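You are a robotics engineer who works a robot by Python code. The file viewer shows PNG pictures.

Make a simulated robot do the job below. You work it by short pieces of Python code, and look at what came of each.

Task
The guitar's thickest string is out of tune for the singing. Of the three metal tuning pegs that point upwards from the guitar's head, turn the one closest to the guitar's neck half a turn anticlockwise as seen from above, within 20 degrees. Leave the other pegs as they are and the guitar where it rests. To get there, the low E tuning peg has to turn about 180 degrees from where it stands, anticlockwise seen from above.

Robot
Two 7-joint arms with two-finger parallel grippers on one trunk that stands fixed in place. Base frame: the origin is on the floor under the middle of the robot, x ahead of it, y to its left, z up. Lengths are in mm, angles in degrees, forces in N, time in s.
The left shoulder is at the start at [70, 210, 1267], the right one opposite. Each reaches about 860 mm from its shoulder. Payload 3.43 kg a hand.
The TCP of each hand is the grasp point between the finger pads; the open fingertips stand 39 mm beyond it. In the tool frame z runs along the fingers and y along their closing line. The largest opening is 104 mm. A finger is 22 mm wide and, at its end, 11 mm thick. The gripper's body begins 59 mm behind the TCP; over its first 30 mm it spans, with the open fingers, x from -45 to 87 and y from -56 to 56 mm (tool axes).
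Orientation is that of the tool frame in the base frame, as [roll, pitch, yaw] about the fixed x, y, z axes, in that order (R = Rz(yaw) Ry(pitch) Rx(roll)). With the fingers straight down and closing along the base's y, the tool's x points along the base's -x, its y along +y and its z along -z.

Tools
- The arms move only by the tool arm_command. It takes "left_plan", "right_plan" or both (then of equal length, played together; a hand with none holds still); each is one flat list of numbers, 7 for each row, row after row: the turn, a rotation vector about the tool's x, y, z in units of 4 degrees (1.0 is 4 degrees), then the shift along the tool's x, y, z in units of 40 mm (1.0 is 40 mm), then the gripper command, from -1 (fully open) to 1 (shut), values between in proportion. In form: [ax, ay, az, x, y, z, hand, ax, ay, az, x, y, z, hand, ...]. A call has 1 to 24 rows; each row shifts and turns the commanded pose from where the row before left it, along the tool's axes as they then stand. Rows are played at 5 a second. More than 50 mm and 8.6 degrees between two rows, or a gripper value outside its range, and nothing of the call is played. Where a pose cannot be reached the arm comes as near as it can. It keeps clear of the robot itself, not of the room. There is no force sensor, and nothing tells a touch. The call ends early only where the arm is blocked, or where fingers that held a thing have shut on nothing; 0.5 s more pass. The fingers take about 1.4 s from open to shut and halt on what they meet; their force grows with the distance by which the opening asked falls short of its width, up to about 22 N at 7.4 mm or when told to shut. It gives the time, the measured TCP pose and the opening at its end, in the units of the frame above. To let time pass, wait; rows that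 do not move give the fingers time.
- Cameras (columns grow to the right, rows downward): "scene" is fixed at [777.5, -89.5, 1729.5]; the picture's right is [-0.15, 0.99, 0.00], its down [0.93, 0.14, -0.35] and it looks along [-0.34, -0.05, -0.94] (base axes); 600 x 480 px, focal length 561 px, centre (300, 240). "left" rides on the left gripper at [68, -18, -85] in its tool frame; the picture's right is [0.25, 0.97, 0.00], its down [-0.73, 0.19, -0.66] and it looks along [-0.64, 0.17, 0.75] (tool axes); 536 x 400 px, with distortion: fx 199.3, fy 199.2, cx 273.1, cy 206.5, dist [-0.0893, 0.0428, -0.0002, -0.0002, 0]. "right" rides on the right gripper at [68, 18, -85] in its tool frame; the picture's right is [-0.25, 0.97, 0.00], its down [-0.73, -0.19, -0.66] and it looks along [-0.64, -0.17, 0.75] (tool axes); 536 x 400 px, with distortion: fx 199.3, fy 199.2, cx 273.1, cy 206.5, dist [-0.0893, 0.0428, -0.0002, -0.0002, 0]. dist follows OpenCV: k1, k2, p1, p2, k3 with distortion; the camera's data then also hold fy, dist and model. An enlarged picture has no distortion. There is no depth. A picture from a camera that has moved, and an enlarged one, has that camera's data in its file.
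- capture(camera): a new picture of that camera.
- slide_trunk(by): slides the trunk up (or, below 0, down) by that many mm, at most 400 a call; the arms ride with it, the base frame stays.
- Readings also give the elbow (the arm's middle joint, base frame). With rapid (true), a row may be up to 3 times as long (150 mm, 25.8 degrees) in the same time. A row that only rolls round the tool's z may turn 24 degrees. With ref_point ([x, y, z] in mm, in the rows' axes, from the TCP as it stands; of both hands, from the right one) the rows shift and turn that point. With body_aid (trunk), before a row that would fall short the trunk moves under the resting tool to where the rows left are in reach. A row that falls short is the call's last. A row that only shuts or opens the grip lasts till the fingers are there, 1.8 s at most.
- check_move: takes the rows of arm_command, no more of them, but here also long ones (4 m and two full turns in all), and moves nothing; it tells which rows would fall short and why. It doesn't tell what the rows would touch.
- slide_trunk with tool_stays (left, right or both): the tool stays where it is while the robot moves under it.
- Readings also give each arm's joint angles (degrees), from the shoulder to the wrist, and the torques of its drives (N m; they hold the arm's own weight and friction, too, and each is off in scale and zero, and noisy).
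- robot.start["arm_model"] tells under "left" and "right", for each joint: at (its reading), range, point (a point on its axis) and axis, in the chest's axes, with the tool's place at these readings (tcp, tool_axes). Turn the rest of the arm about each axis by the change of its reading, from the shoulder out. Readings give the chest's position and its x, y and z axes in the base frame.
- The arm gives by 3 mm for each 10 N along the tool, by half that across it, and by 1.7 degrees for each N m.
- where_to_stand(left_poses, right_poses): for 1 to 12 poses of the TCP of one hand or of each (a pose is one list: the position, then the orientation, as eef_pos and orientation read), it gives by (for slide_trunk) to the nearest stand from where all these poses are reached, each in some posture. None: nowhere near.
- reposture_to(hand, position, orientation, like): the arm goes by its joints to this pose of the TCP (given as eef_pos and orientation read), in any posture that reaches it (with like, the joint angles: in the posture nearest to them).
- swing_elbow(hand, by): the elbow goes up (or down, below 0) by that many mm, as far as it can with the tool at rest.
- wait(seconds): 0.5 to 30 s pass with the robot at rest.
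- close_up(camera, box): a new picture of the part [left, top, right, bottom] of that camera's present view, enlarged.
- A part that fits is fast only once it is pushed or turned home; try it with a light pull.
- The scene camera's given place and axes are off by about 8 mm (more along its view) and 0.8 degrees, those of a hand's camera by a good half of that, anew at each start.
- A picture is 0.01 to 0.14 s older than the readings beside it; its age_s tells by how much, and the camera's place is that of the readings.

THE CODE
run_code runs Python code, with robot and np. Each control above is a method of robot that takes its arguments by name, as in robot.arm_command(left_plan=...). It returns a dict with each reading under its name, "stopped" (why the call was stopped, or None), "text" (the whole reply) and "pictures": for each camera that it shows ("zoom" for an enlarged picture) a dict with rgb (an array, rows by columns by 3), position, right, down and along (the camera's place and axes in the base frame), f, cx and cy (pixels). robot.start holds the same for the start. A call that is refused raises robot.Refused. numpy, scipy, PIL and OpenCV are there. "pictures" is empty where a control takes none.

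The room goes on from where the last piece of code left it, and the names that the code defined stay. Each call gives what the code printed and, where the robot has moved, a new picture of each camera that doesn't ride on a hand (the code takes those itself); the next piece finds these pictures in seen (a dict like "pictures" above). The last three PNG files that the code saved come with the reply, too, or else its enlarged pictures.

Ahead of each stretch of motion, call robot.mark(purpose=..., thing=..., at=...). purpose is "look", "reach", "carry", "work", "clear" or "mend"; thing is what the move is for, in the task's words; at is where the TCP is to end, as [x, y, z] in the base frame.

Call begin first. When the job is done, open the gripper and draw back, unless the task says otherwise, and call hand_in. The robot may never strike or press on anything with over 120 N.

Request:
begin()

```text
The code runs in /workdir/runs/start0.
t: 0.0
left_eef_pos: [524.5, 128.1, 1185.6]
left_orientation: [179.9, 0.0, 180.0]
left_opening: 104.0
left_joint angles: [124.7, 19.7, -109.3, 90.1, -83.7, 32.2, 156.6]
left_joint torques: [15.49, -1.36, 6.03, -5.26, -0.12, 0.13, -0.25]
left_elbow: [358.3, 306.1, 1452.8]
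right_eef_pos: [498.3, -404.2, 1184.8]
right_orientation: [-179.9, -0.2, -180.0]
right_opening: 104.0
right_joint angles: [-36.2, 138.8, 31.8, 89.3, -74.2, 37.5, 123.2]
right_joint torques: [15.51, 7.16, 6.89, -3.73, -0.02, 0.09, 0.07]
right_elbow: [255.3, -429.7, 1475.3]
trunk travel left (down, up): [-762.0, 178.0]
chest position: [6.1, -0.6, 1266.8]
chest axes: [[1.0, 0.0, -0.0041], [0.0, 1.0, 0.0011], [0.0041, -0.0011, 1.0]]
at 0 s; pictures: scene
```

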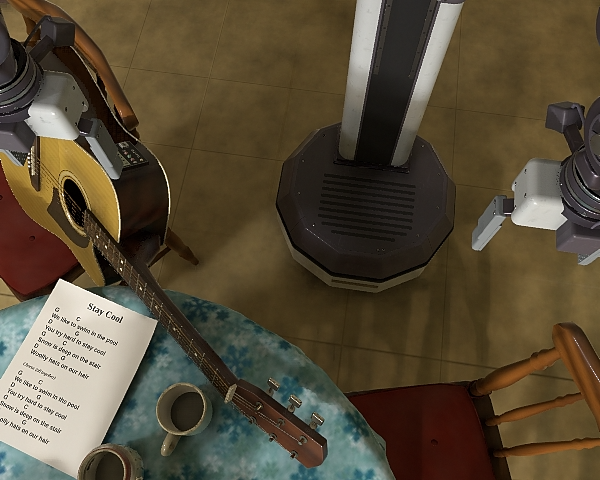

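```python
from PIL import Image
import cv2
print(robot.start.keys())
print(robot.start['arm_model'])
z=robot.close_up(camera='scene',box=[215,360,345,474])
print(z['text'])
Z0=z['pictures']['zoom']
print({k:v for k,v in Z0.items() if k!='rgb'},Z0['rgb'].shape)
Image.fromarray(Z0['rgb']).save('z0.png')
L0=robot.capture(camera='left')['pictures']['left'];R0=robot.capture(camera='right')['pictures']['right']
Image.fromarray(L0['rgb']).save('l0.png');Image.fromarray(R0['rgb']).save('r0.png')
print({k:v for k,v in R0.items() if k!='rgb'})
```

```text
dict_keys(['stopped', 'text', 't', 'left_eef_pos', 'left_orientation', 'left_opening', 'left_joint angles', 'left_joint torques', 'left_elbow', 'right_eef_pos', 'right_orientation', 'right_opening', 'right_joint angles', 'right_joint torques', 'right_elbow', 'trunk travel left (down, up)', 'chest position', 'chest axes', 'pictures', 'arm_model'])
{'left': {'at': [124.71, 19.72, -109.28, 90.1, -83.71, 32.22, 156.61], 'range': [[-66.0, 170.0], [-23.0, 147.0], [-147.0, 147.0], [2.0, 144.0], [-84.0, 84.0], [-115.0, 115.0], [-172.0, 172.0]], 'point': [[64.8, 140.2, 0.4], [64.8, 210.9, 0.3], [147.0, 246.9, 57.7], [352.4, 304.0, 189.0], [476.0, 115.7, 185.7], [513.5, 131.7, 121.9], [514.0, 131.6, 66.9]], 'axis': [[0.0, -1.0, 0.0011], [-0.5728, 0.0009, 0.8197], [-0.7716, -0.338, -0.5389], [0.4494, 0.3099, -0.8379], [-0.7724, -0.3364, -0.5387], [-0.3969, 0.9179, -0.0041], [-0.0077, 0.0011, 1.0]], 'slides': [False, False, False, False, False, False, False], 'tcp': [515.1, 131.5, -77.6], 'tool_axes': [[-1.0, 0.0001, -0.0077], [0.0001, 1.0, -0.0011], [0.0077, -0.0011, -1.0]]}, 'right': {'at': [-36.21, 138.8, 31.82, 89.25, -74.17, 37.47, 123.22], 'range': [[-66.0, 170.0], [-23.0, 147.0], [-147.0, 147.0], [2.0, 144.0], [-84.0, 84.0], [-115.0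, 115.0], [-172.0, 172.0]], 'point': [[64.8, -137.5, 0.7], [64.8, -208.2, 0.7], [111.9, -278.3, 65.7], [248.8, -429.9, 210.6], [462.0, -363.4, 182.2], [487.7, -402.0, 122.3], [488.1, -402.1, 67.3]], 'axis': [[0.0, -1.0, 0.0011], [-0.8092, 0.0006, 0.5875], [0.442, -0.6581, 0.6096], [-0.0979, 0.6401, 0.762], [0.4303, -0.6632, 0.6124], [0.8366, 0.5477, 0.0053], [0.0072, -0.0014, -1.0]], 'slides': [False, False, False, False, False, False, False], 'tcp': [489.1, -402.3, -77.2], 'tool_axes': [[-1.0, 0.0002, -0.0072], [0.0002, 1.0, -0.0014], [0.0072, -0.0014, -1.0]]}}
4.21 times; it has an f, cx and cy of its own
{'position': array([ 777.5,  -89.5, 1729.5]), 'right': array([-0.1471,  0.9891,  0.    ]), 'down': array([ 0.9271,  0.1378, -0.3485]), 'along': array([-0.3447, -0.0513, -0.9373]), 'f': 2362.2, 'cx': 384.2, 'cy': -505.3, 'age_s': 0.038} (480, 600, 3)
{'position': array([ 430.3, -387.1, 1269.9]), 'right': array([0.2526, 0.9675, 0.0017]), 'down': array([ 0.7297, -0.1916,  0.6564]), 'along': array([ 0.6354, -0.1646, -0.7545]), 'f': 199.3, 'cx': 273.1, 'cy': 206.5, 'fy': 199.2, 'dist': array([-0.0893,  0.0428, -0.0002, -0.0002,  0.    ]), 'model': 'radial', 'age_s': 0.044}
at 0 s; pictures: z0.png, l0.png, r0.png
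```

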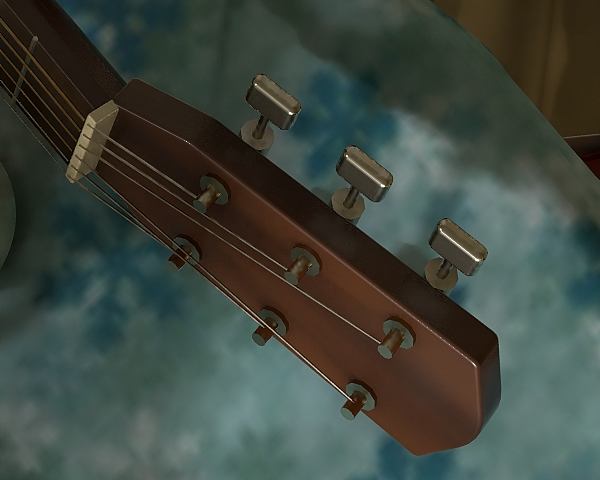

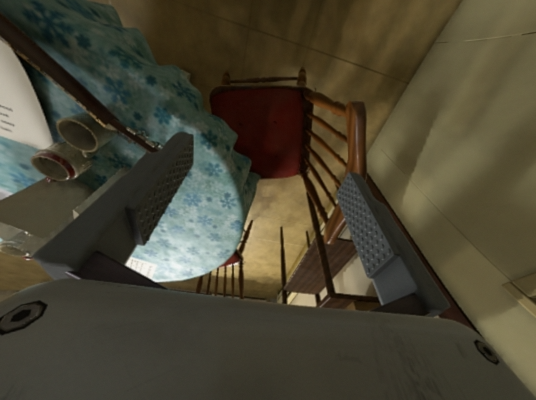

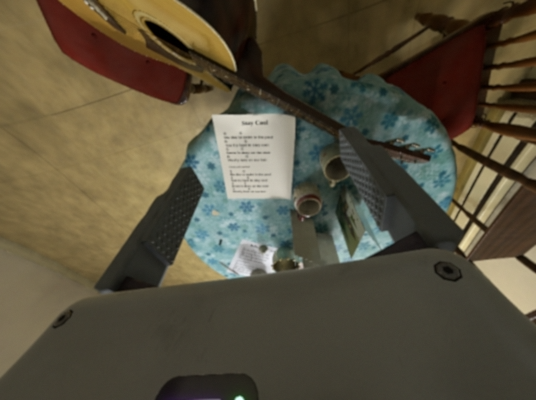

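```python
ZR=robot.close_up(camera='right',box=[360,115,450,182])['pictures']['zoom']
ZL=robot.close_up(camera='left',box=[100,100,190,167])['pictures']['zoom']
Z1=robot.close_up(camera='scene',box=[245,365,345,445])['pictures']['zoom']
for n,p in (('zr',ZR),('zl',ZL),('z1',Z1)):
    Image.fromarray(p['rgb']).resize((p['rgb'].shape[1]*2,p['rgb'].shape[0]*2),Image.LANCZOS).save(n+'.png')
    print({k:v for k,v in p.items() if k!='rgb'},p['rgb'].shape)
```

```text
{'position': array([ 430.3, -387.1, 1269.9]), 'right': array([0.2526, 0.9675, 0.0017]), 'down': array([ 0.7297, -0.1916,  0.6564]), 'along': array([ 0.6354, -0.1646, -0.7545]), 'f': 1099.2, 'cx': -487.7, 'cy': 530.9, 'age_s': 0.044} (396, 536, 3)
{'position': array([ 456.9,  112.6, 1271.7]), 'right': array([-0.2524,  0.9676,  0.0017]), 'down': array([0.7303, 0.1894, 0.6563]), 'along': array([ 0.6347,  0.1668, -0.7545]), 'f': 1103.6, 'cx': 1004.0, 'cy': 618.0, 'age_s': 0.03} (396, 536, 3)
{'position': array([ 777.5,  -89.5, 1729.5]), 'right': array([-0.1471,  0.9891,  0.    ]), 'down': array([ 0.9271,  0.1378, -0.3485]), 'along': array([-0.3447, -0.0513, -0.9373]), 'f': 3366.2, 'cx': 330.0, 'cy': -750.0, 'age_s': 0.038} (480, 600, 3)
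at 0 s; pictures: zr.png, zl.png, z1.png
```

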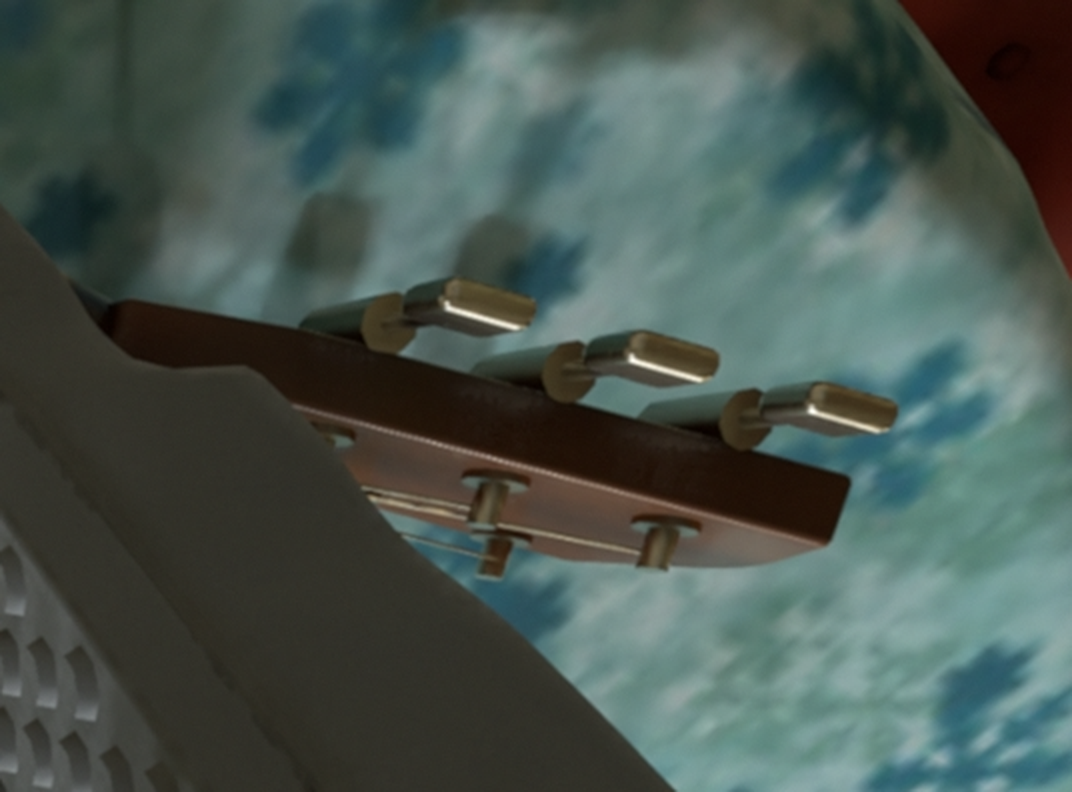

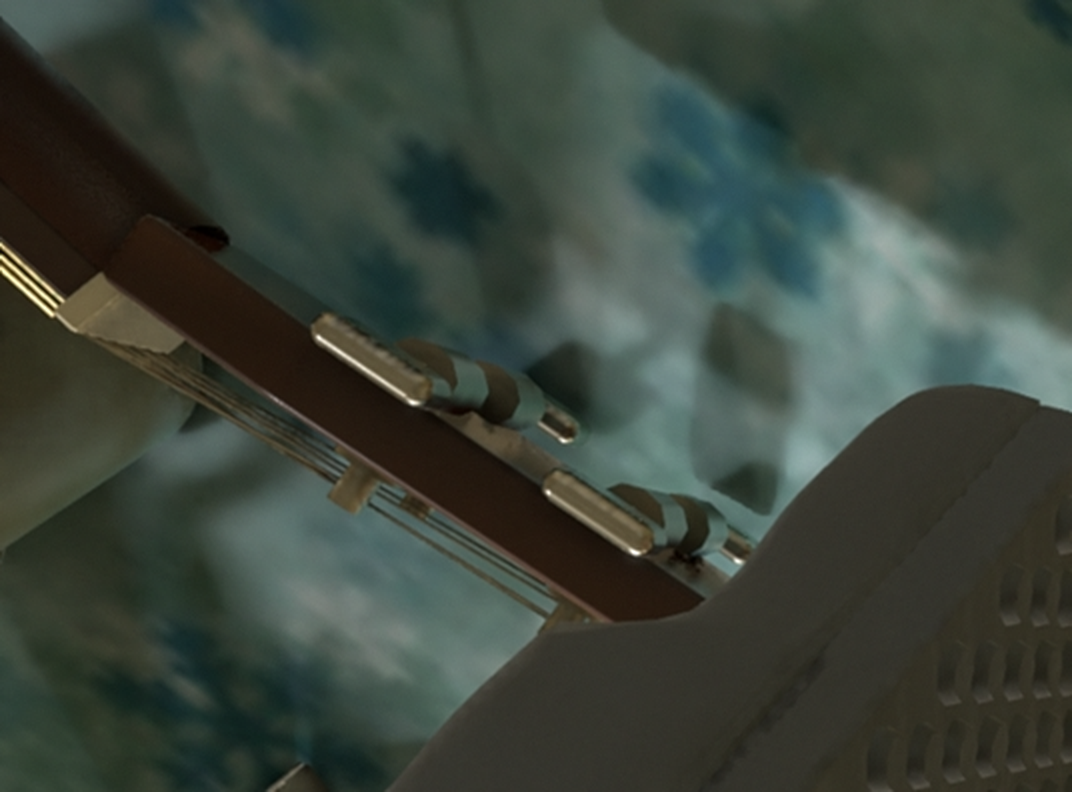

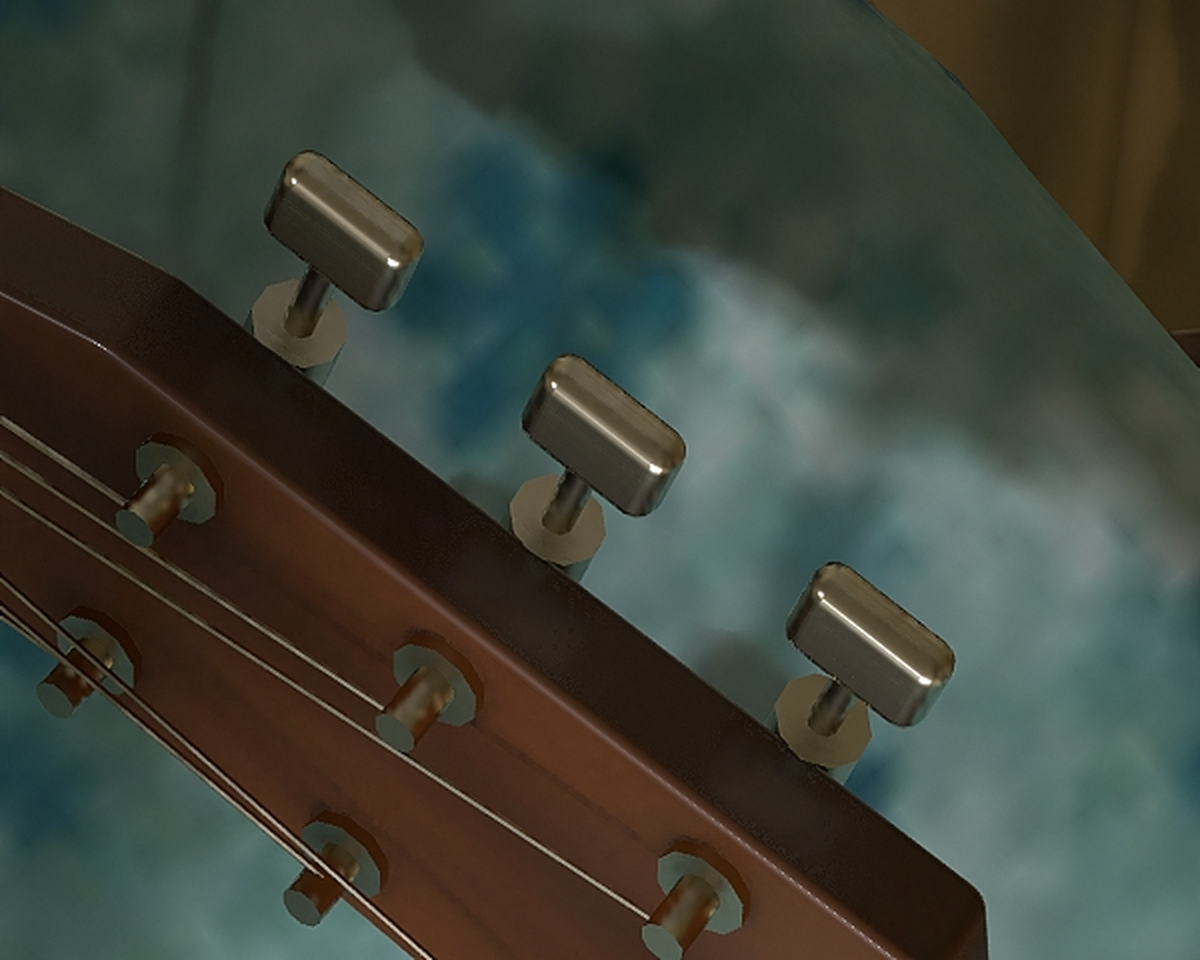

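```python
def ray(p,u,v,s=1):
    u=(u+0.5)/s-0.5; v=(v+0.5)/s-0.5
    if 'dist' in p:
        K=np.array([[p['f'],0,p['cx']],[0,p['fy'],p['cy']],[0,0,1]])
        x,y=cv2.undistortPoints(np.array([[[u,v]]],float),K,np.array(p['dist']))[0,0]
    else: x,y=(u-p['cx'])/p['f'],(v-p['cy'])/p['f']
    d=p['along']+x*p['right']+y*p['down']
    return np.array(p['position']),d/np.linalg.norm(d)
def tri(rs):
    A=np.zeros((3,3));b=np.zeros(3)
    for o,d in rs:
        M=np.eye(3)-np.outer(d,d);A+=M;b+=M@o
    X=np.linalg.solve(A,b)
    return X,[round(float(np.linalg.norm(np.cross(X-o,d))),1) for o,d in rs]
def proj(p,X,s=1):
    d=np.array(X)-p['position'];z=d@p['along']
    return (np.array([p['cx']+p['f']*(d@p['right'])/z,p['cy']+p['f']*(d@p['down'])/z]).T+0.5)*s-0.5
np.set_printoptions(precision=2,suppress=True)
obs={'t1':[(Z1,358,207),(ZR,490,303),(ZL,370,360)],
't2':[(Z1,620,413),(ZR,673,356),(ZL,597,513)],
't3':[(Z1,887,622),(ZR,853,406)],
'h1':[(Z1,300,326),(ZR,388,323)],'h2':[(Z1,558,522),(ZR,568,372)],'h3':[(Z1,823,722),(ZR,745,419)],
'p2':[(Z1,394,733),(ZR,482,527)],'p3':[(Z1,662,941),(ZR,652,567)],}
P={}
for k,o in obs.items():
    P[k],e=tri([ray(p,u,v,2) for p,u,v in o]);print(k,P[k],e, tri([ray(p,u,v,2) for p,u,v in o[:2]]))
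    if len(o)==3: print('   LR',tri([ray(p,u,v,2) for p,u,v in o[1:]]),'SL',tri([ray(p,u,v,2) for p,u,v in o[::2]]))
```

```text
t1 [ 681.5  -146.56  838.3 ] [7.6, 7.4, 6.9] (array([ 684.04, -140.71,  823.22]), [3.5, 3.5])
   LR (array([ 675.  , -149.06,  844.84]), [4.7, 4.7]) SL (array([ 684.48, -146.45,  843.79]), [5.9, 5.9])
t2 [ 702.42 -109.    839.07] [7.1, 7.4, 6.7] (array([ 704.87, -102.78,  825.28]), [3.5, 3.5])
   LR (array([ 695.84, -111.72,  845.41]), [4.8, 4.8]) SL (array([ 705.33, -109.31,  844.13]), [5.5, 5.5])
t3 [725.33 -64.97 827.5 ] [3.7, 3.7] (array([725.33, -64.97, 827.5 ]), [3.7, 3.7])
h1 [ 697.92 -147.3   797.15] [3.6, 3.6] (array([ 697.92, -147.3 ,  797.15]), [3.6, 3.6])
h2 [ 717.89 -109.08  801.09] [3.7, 3.7] (array([ 717.89, -109.08,  801.09]), [3.7, 3.7])
h3 [737.66 -70.9  804.78] [3.8, 3.8] (array([737.66, -70.9 , 804.78]), [3.8, 3.8])
p2 [ 747.74 -125.96  809.54] [3.5, 3.5] (array([ 747.74, -125.96,  809.54]), [3.5, 3.5])
p3 [767.46 -87.6  811.61] [3.8, 3.8] (array([767.46, -87.6 , 811.61]), [3.8, 3.8])
at 0 s; pictures: none, as the robot has not moved
```

```python
def save(p,n,s=2):
    Image.fromarray(p['rgb']).resize((p['rgb'].shape[1]*s,p['rgb'].shape[0]*s),Image.LANCZOS).save(n+'.png')
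def zoom(cam,box):
    return robot.close_up(camera=cam,box=[int(round(b)) for b in box])['pictures']['zoom']
A=zoom('scene',[450,140,600,260]);save(A,'a')
B=zoom('right',[60,90,330,291]);save(B,'b')
C=zoom('right',[280,90,530,276]);save(C,'c')
```

```text
at 0 s; pictures: a.png, b.png, c.png
```

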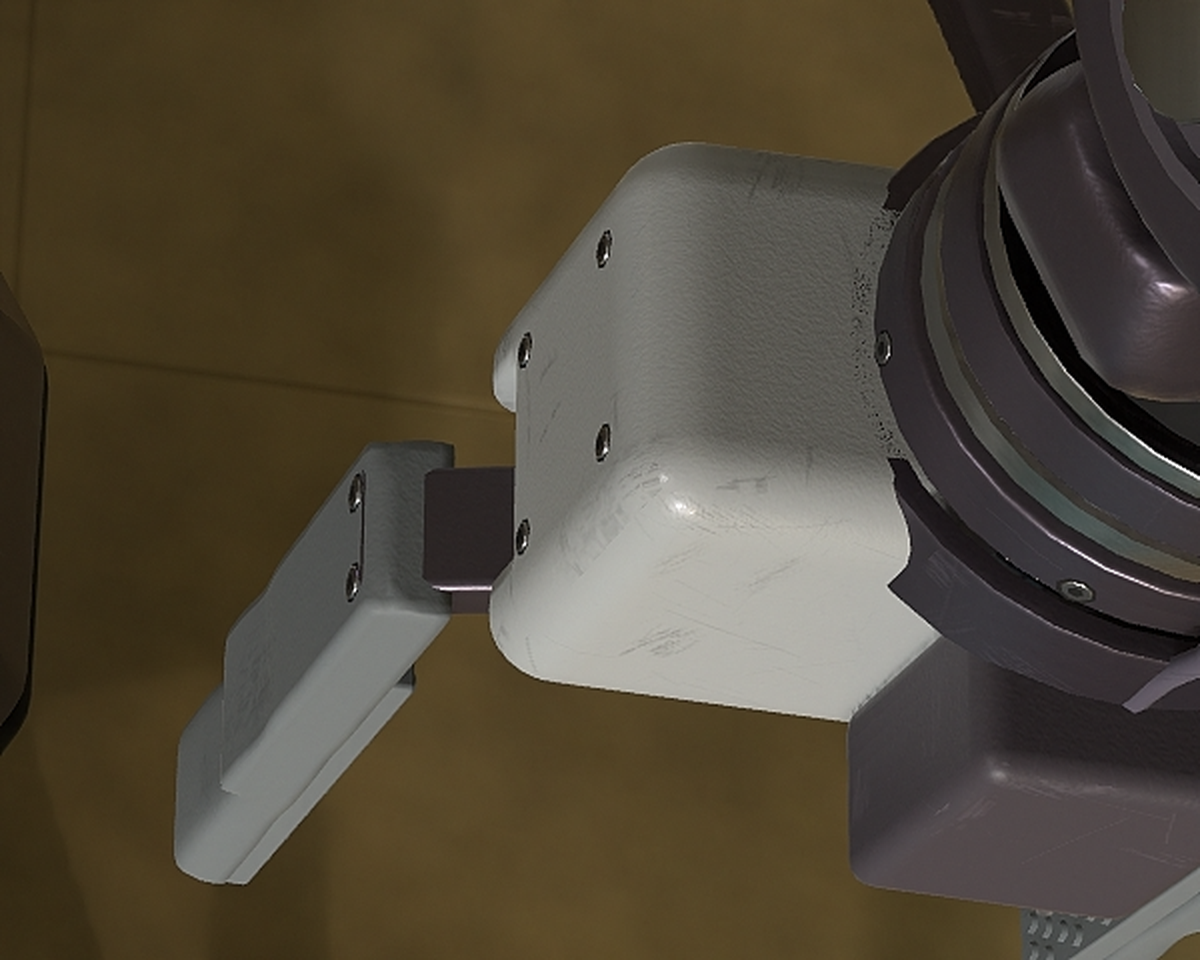

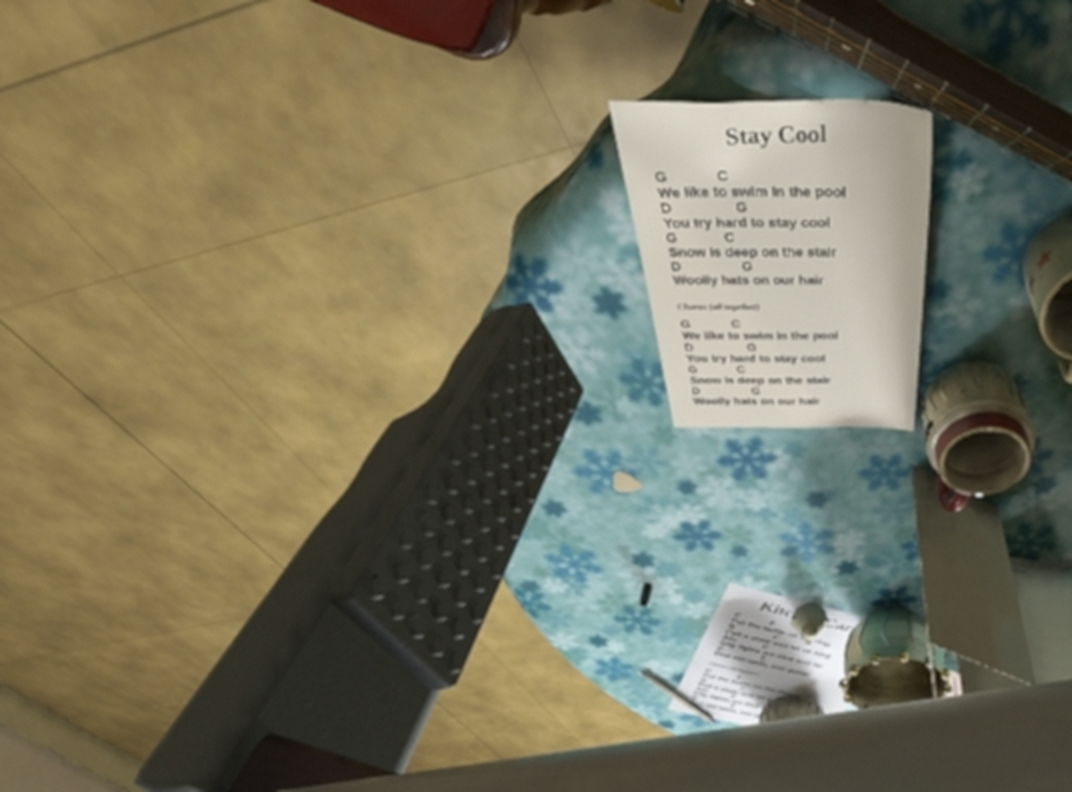

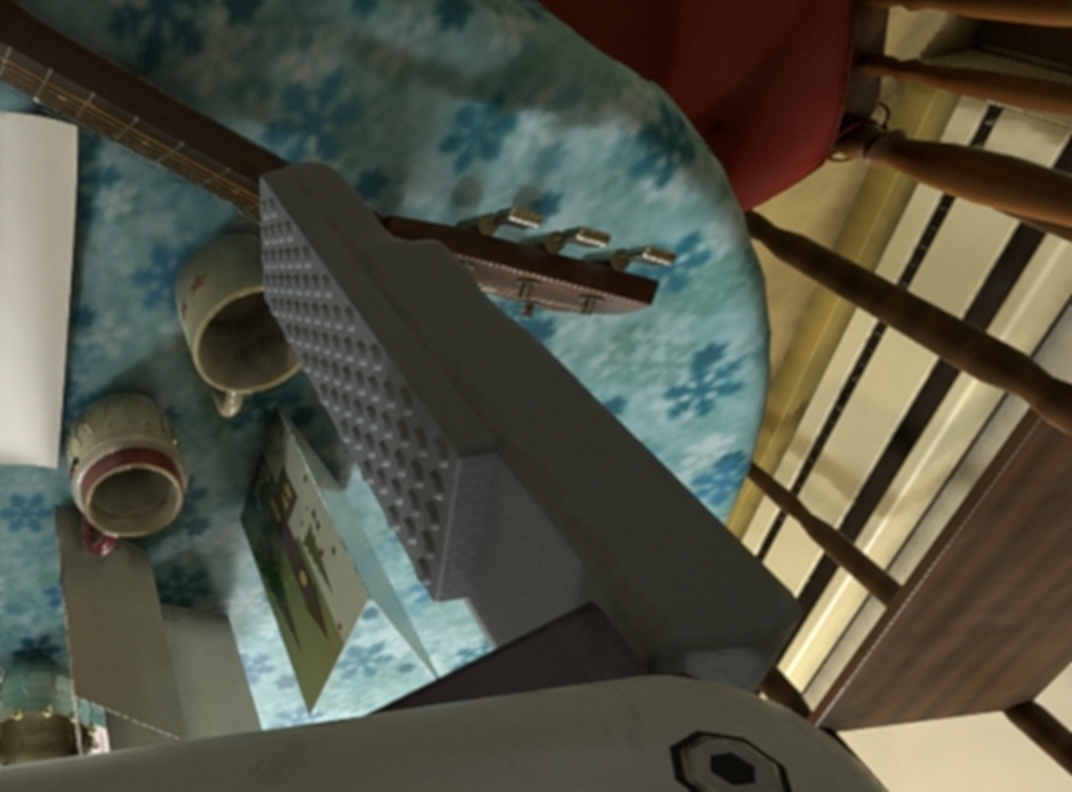

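```python
from scipy.spatial.transform import Rotation as Rot
def RM(o): return Rot.from_euler('xyz',o,degrees=True).as_matrix()
def unit(v): v=np.array(v,float);return v/np.linalg.norm(v)
S=robot.start
pR=np.array(S['right_eef_pos']);RR=RM(S['right_orientation'])
pL=np.array(S['left_eef_pos']);RL=RM(S['left_orientation'])
for x in (11,-11):
    print(proj(B,pR+RR@[x,-52,39],2),proj(C,pR+RR@[x,52,39],2),proj(A,pL+RL@[x,-52,39],2))
h=unit(P['h3']-P['h1']);ax=np.array([-13.0,6.3,24.3]);ax=unit(ax-h*(ax@h));print(h,ax,np.degrees(np.arccos(ax[2])))
def toolR(h,ax,ang=0):
    z=-ax;x=-h;y=np.cross(z,x)
    return Rot.from_rotvec(ax*np.radians(ang)).as_matrix()@np.c_[x,y,z]
def row(p0,R0,p1,R1,g):
    return list(Rot.from_matrix(R0.T@R1).as_rotvec(degrees=True)/4)+list(R0.T@(p1-p0)/40)+[g]
top=P['t1']
for hand,p0,R0_ in (('right',pR,RR),('left',pL,RL)):
  for a0 in (0,-180):
    G=top+ax*27;Rg=toolR(h,ax,a0)
    rows=row(p0,R0_,G+ax*70,Rg,0)+row(G+ax*70,Rg,G,Rg,0)
    for i in range(6): rows+=[0,0,-7.5,0,0,0,0]
    rows+=[0,0,0,0,0,-2,0]
    r=robot.check_move(**{hand+'_plan':[float(x) for x in rows]})
    print(hand,a0,r['text'])
```

```text
[564.66 315.17] [298.85 191.66] [246.97 666.68]
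[617.27 405.98] [299.69 316.7 ] [241.25 812.37]
[0.46 0.88 0.09] [-0.49  0.17  0.86] 31.1549910186417
right 0 right hand would fall short: row 1, 2, 3, 4, 5, 6, 7, 8, 9 (row 1: joint 1, 2 at its end (1 is at the shoulder); short by 193.0 mm and 32.0 degrees; another posture of the arm reaches the last pose; with body_aid the robot looks for a place from which the rows are in reach)
right -180 right hand would fall short: row 1, 2, 3, 4, 5, 6, 7, 8, 9 (row 1: joint 1, 7 at its end (1 is at the shoulder); short by 278.0 mm and 84.0 degrees; another posture of the arm reaches the last pose; with body_aid the robot looks for a place from which the rows are in reach)
left 0 left hand would fall short: row 1, 2, 3, 4, 5, 6, 7 (row 1: joint 5, 7 at its end (1 is at the shoulder); short by 307.0 mm and 54.0 degrees; another posture of the arm reaches the last pose; with body_aid the robot looks for a place from which the rows are in reach)
left -180 every row is in reach
at 0 s; pictures: scene
```

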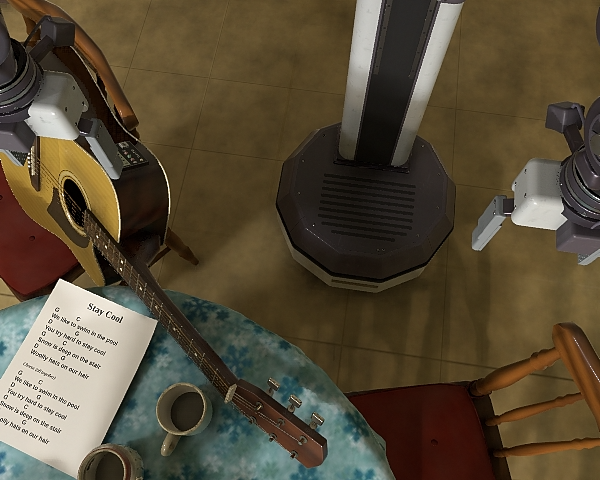

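```python
FL1=zoom('left',[140,115,230,182]);FL2=zoom('left',[310,155,400,222])
save(FL1,'a');save(FL2,'b')
for x in (11,-11):
    print(proj(FL1,pL+RL@[x,-52,39],2),proj(FL2,pL+RL@[x,52,39],2))
print(FL1['f'],FL2['f'])
LW=zoom('left',[0,30,260,224]);save(LW,'c')
Lt=[zoom('left',[x,y,x+134,y+100]) for x in (0,100) for y in (20,100,180)]
Rt=[zoom('right',[x,y,x+134,y+100]) for x in (180,260,340) for y in (60,140)]
St=[zoom('scene',[x,y,x+150,y+120]) for x in (0,120,240) for y in (270,360)]
```

```text
[662.51 211.52] [393.16 161.64]
[663.08 556.53] [239.23 435.65]
1113.1 1131.8
at 0 s; pictures: a.png, b.png, c.png
```

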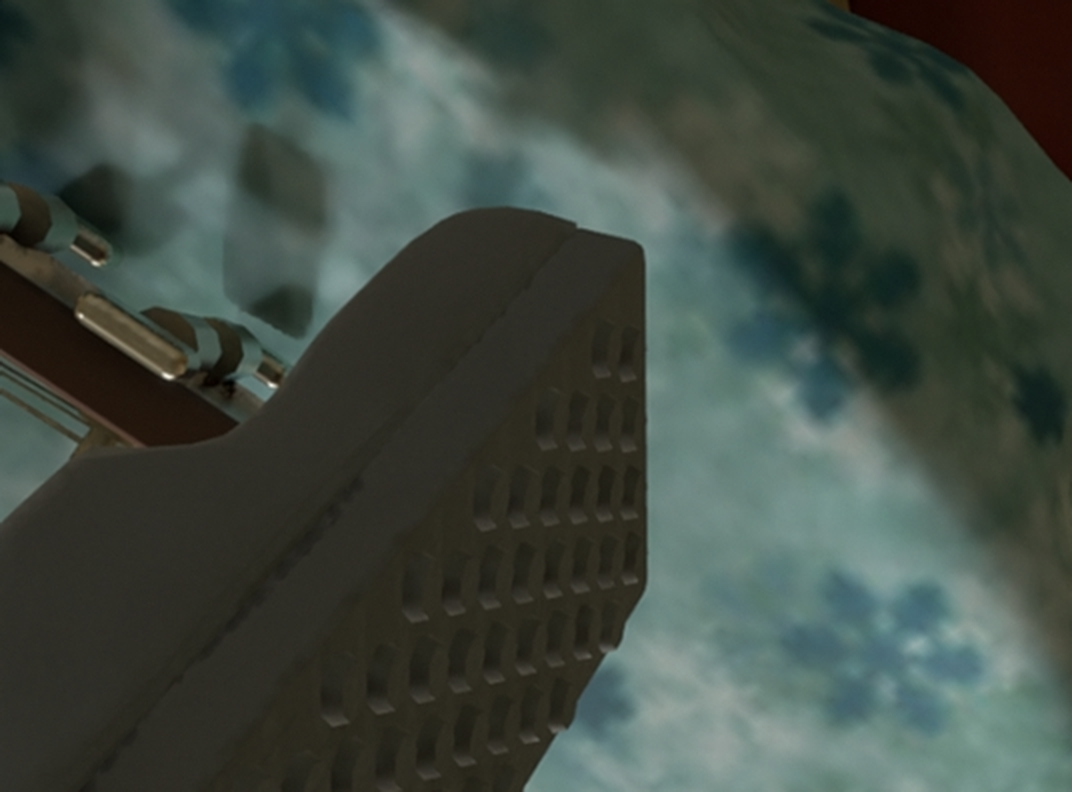

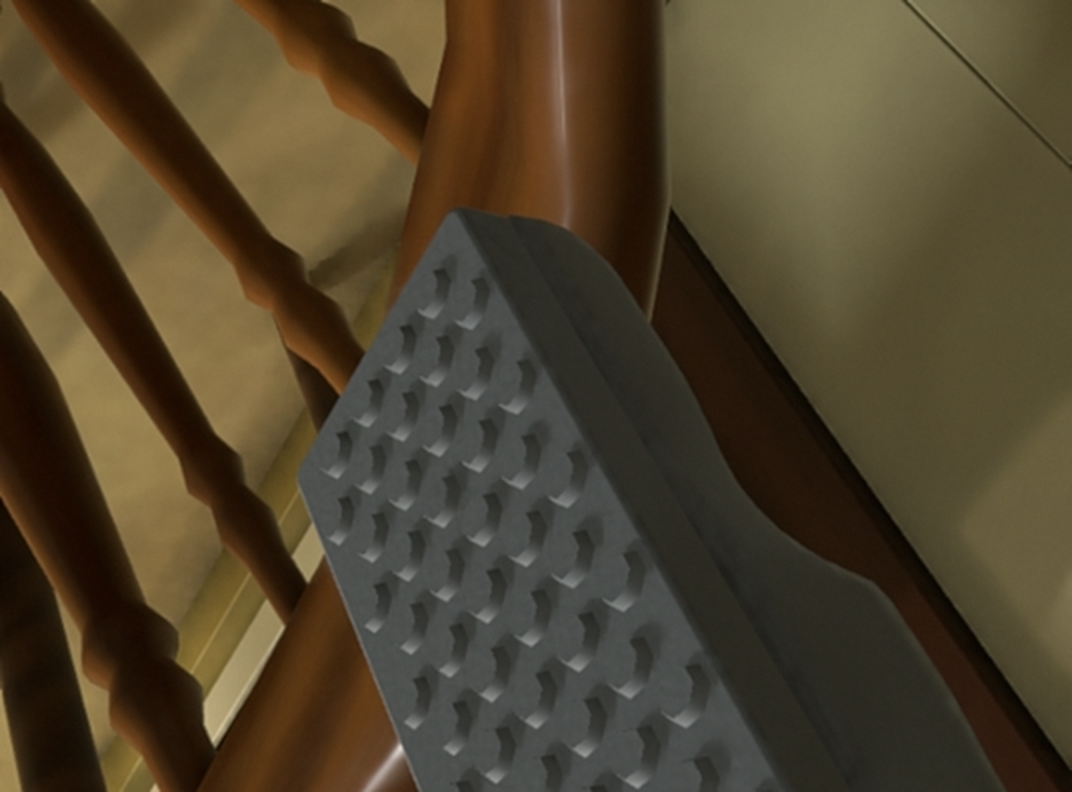

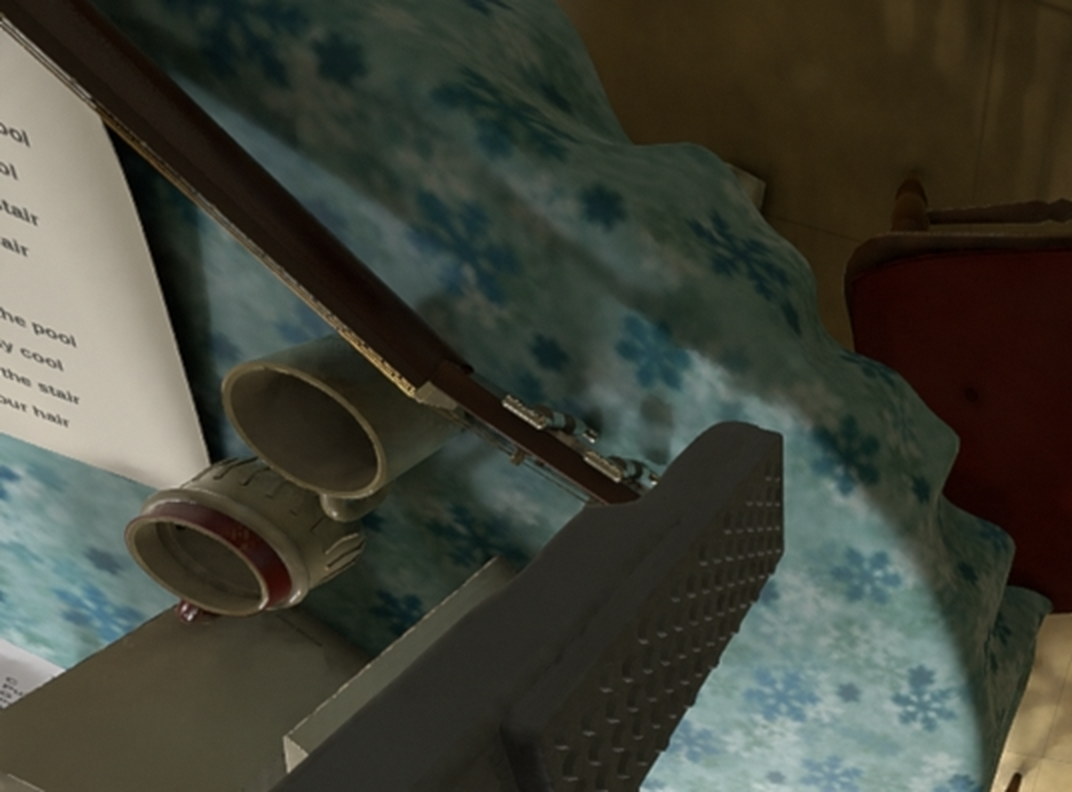

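```python
from scipy.spatial.transform import Slerp
ax=unit([-0.48,0.22,0.85]);h=unit(P['t2']-P['t1']);h=unit(h-ax*(h@ax));print(ax,h)
top=np.array([681.,-147,838])
Rg=toolR(h,ax,-180);G=top+ax*27;Pre=G+ax*65
def rows_from(p0,R0,poses):
    rows=[]
    for p,R,g in poses:
        rows+=row(p0,R0,p,R,g);p0,R0=p,R
    a=np.array(rows).reshape(-1,7)
    print('rows',len(a),'max turn',np.linalg.norm(a[:,:3],axis=1).max()*4,'max shift',np.linalg.norm(a[:,3:6],axis=1).max()*40)
    return [float(x) for x in rows]
N=18
w=np.ones(N);w[0]=w[-1]=0.4;w[1]=w[-2]=0.8;s=np.cumsum(w)/w.sum();s[-1]=1
sl=Slerp([0,1],Rot.from_matrix([RL,Rg]));ctrl=Pre+ax*130
gop=1-2*34/104
poses=[((1-t)**2*pL+2*t*(1-t)*ctrl+t*t*Pre,sl(t).as_matrix(),-1+(gop+1)*min(1,t*1.3)) for t in s]
rows=rows_from(pL,RL,poses)
c=robot.check_move(left_plan=rows+[0,0,0,0,0,65/40,gop]+[0,0,-12,0,0,0,1]*4+[0,0,0,0,0,-2,0]);print(c['text'])
if 'every row is in reach' in c['text']:
    robot.mark(purpose='reach',thing='low E tuning peg',at=[float(x) for x in G])
    r=robot.arm_command(left_plan=rows);print(r['text']);r1=r
    L1=robot.capture(camera='left')['pictures']['left'];save(L1,'a')
```

```text
[-0.48  0.22  0.85] [0.47 0.88 0.04]
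rows 18 max turn 7.410500744212727 max shift 31.96300163547336
every row is in reach
t: 4.7
left_eef_pos: [635.7, -124.5, 915.4]
left_orientation: [148.0, -2.3, 61.6]
left_opening: 34.5
left_joint angles: [90.0, -10.0, -120.6, 63.2, -42.4, -12.5, 47.6]
left_joint torques: [17.72, -0.52, 5.61, -2.64, 0.69, -0.33, -0.21]
left_elbow: [416.3, 118.5, 1254.0]
right_eef_pos: [498.5, -404.5, 1184.7]
right_orientation: [180.0, -0.2, -180.0]
right_opening: 104.0
right_joint angles: [-36.3, 138.8, 32.2, 89.3, -74.5, 37.4, 123.3]
right_joint torques: [15.88, 6.99, 6.24, -4.08, 0.03, 0.12, 0.13]
right_elbow: [255.3, -429.7, 1475.3]
left joints allow a turn about the tool's z of: [240.0, -240.0]
trunk travel left (down, up): [-762.0, 178.0]
chest position: [4.6, -2.5, 1267.1]
chest axes: [[1.0, 0.0, -0.0044], [0.0, 1.0, 0.0022], [0.0044, -0.0022, 1.0]]
at 5 s; pictures: scene, a.png
```

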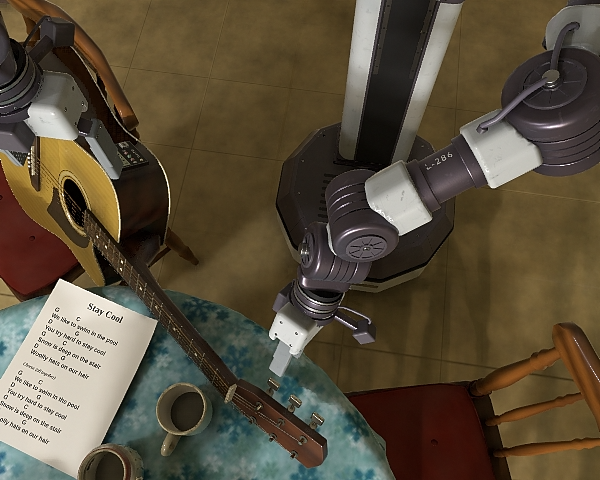

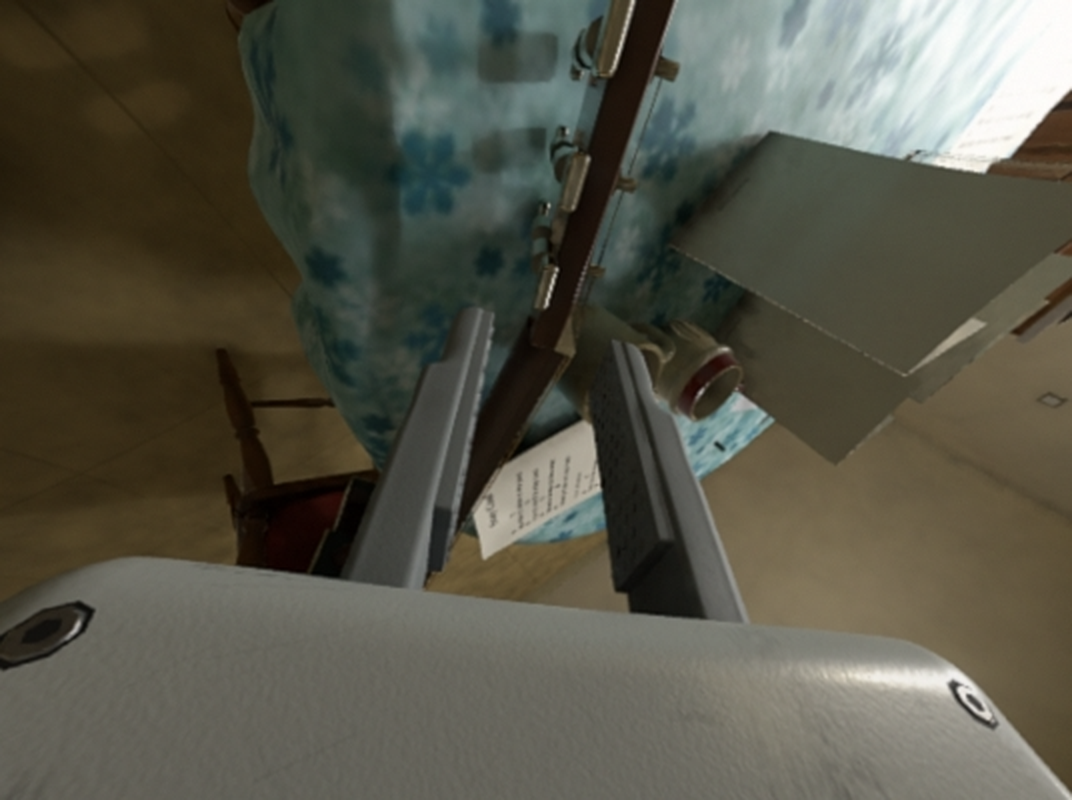

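```python
M1=zoom('left',[232,110,322,177]);save(M1,'a')
M2=zoom('left',[232,145,322,212]);save(M2,'b')
S1=zoom('scene',[240,340,340,420]);save(S1,'c')
M3=zoom('left',[240,55,330,122]);M4=zoom('left',[260,0,350,67]);M5=zoom('left',[200,200,350,312])
Lt1=[zoom('left',[x,y,x+134,y+100]) for x in (120,220,320) for y in (0,90,180)]
```

```text
at 5 s; pictures: a.png, b.png, c.png
```

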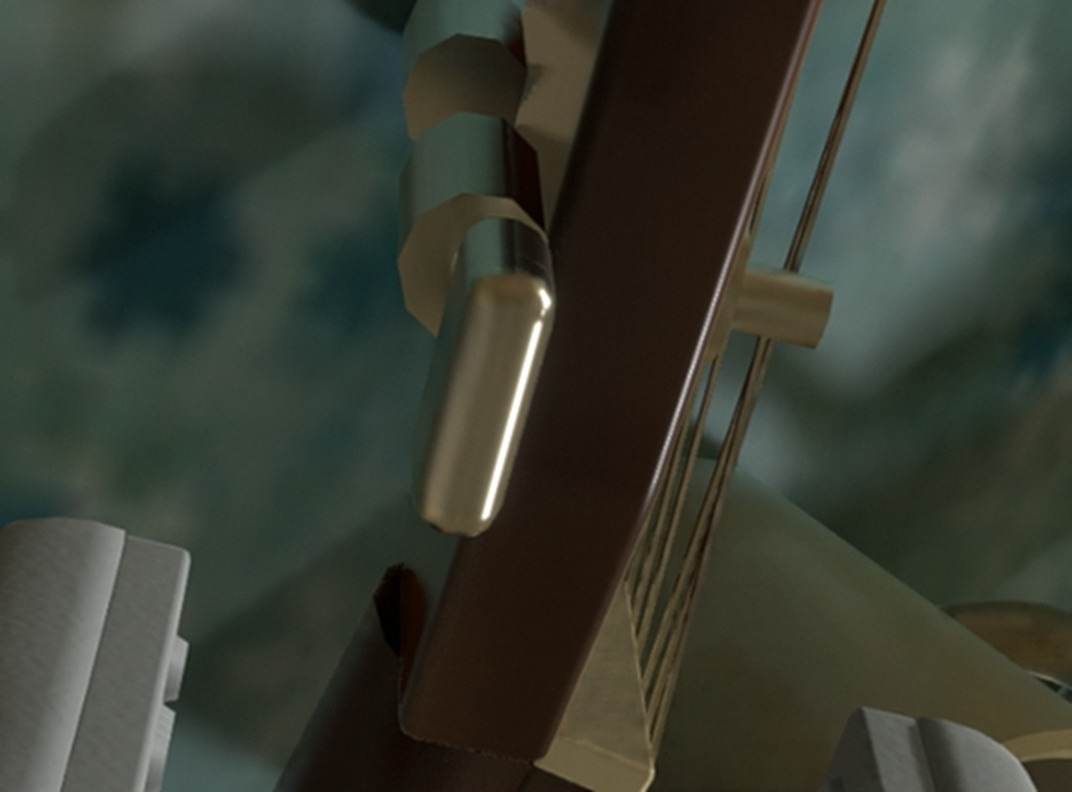

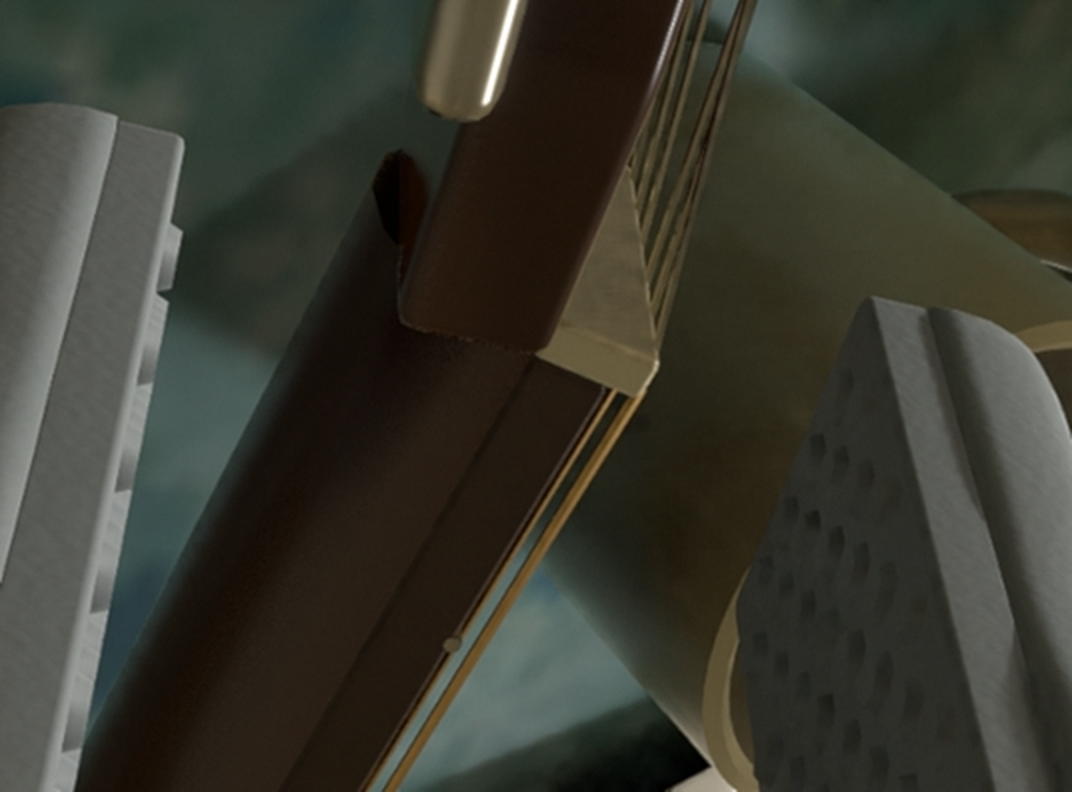

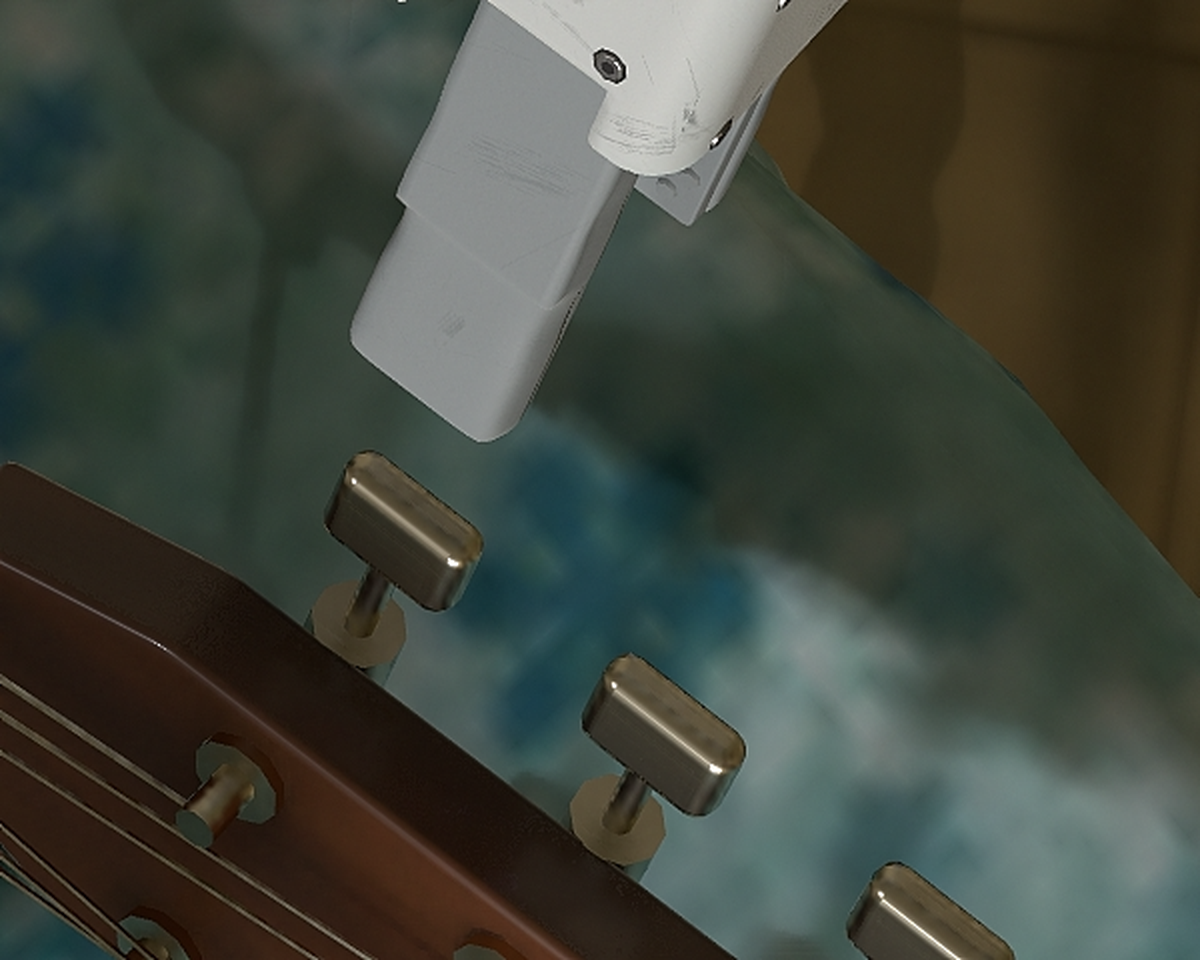

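```python
save(M3,'a');save(M4,'b');save(M5,'c')
```

```text
at 5 s; pictures: a.png, b.png, c.png
```

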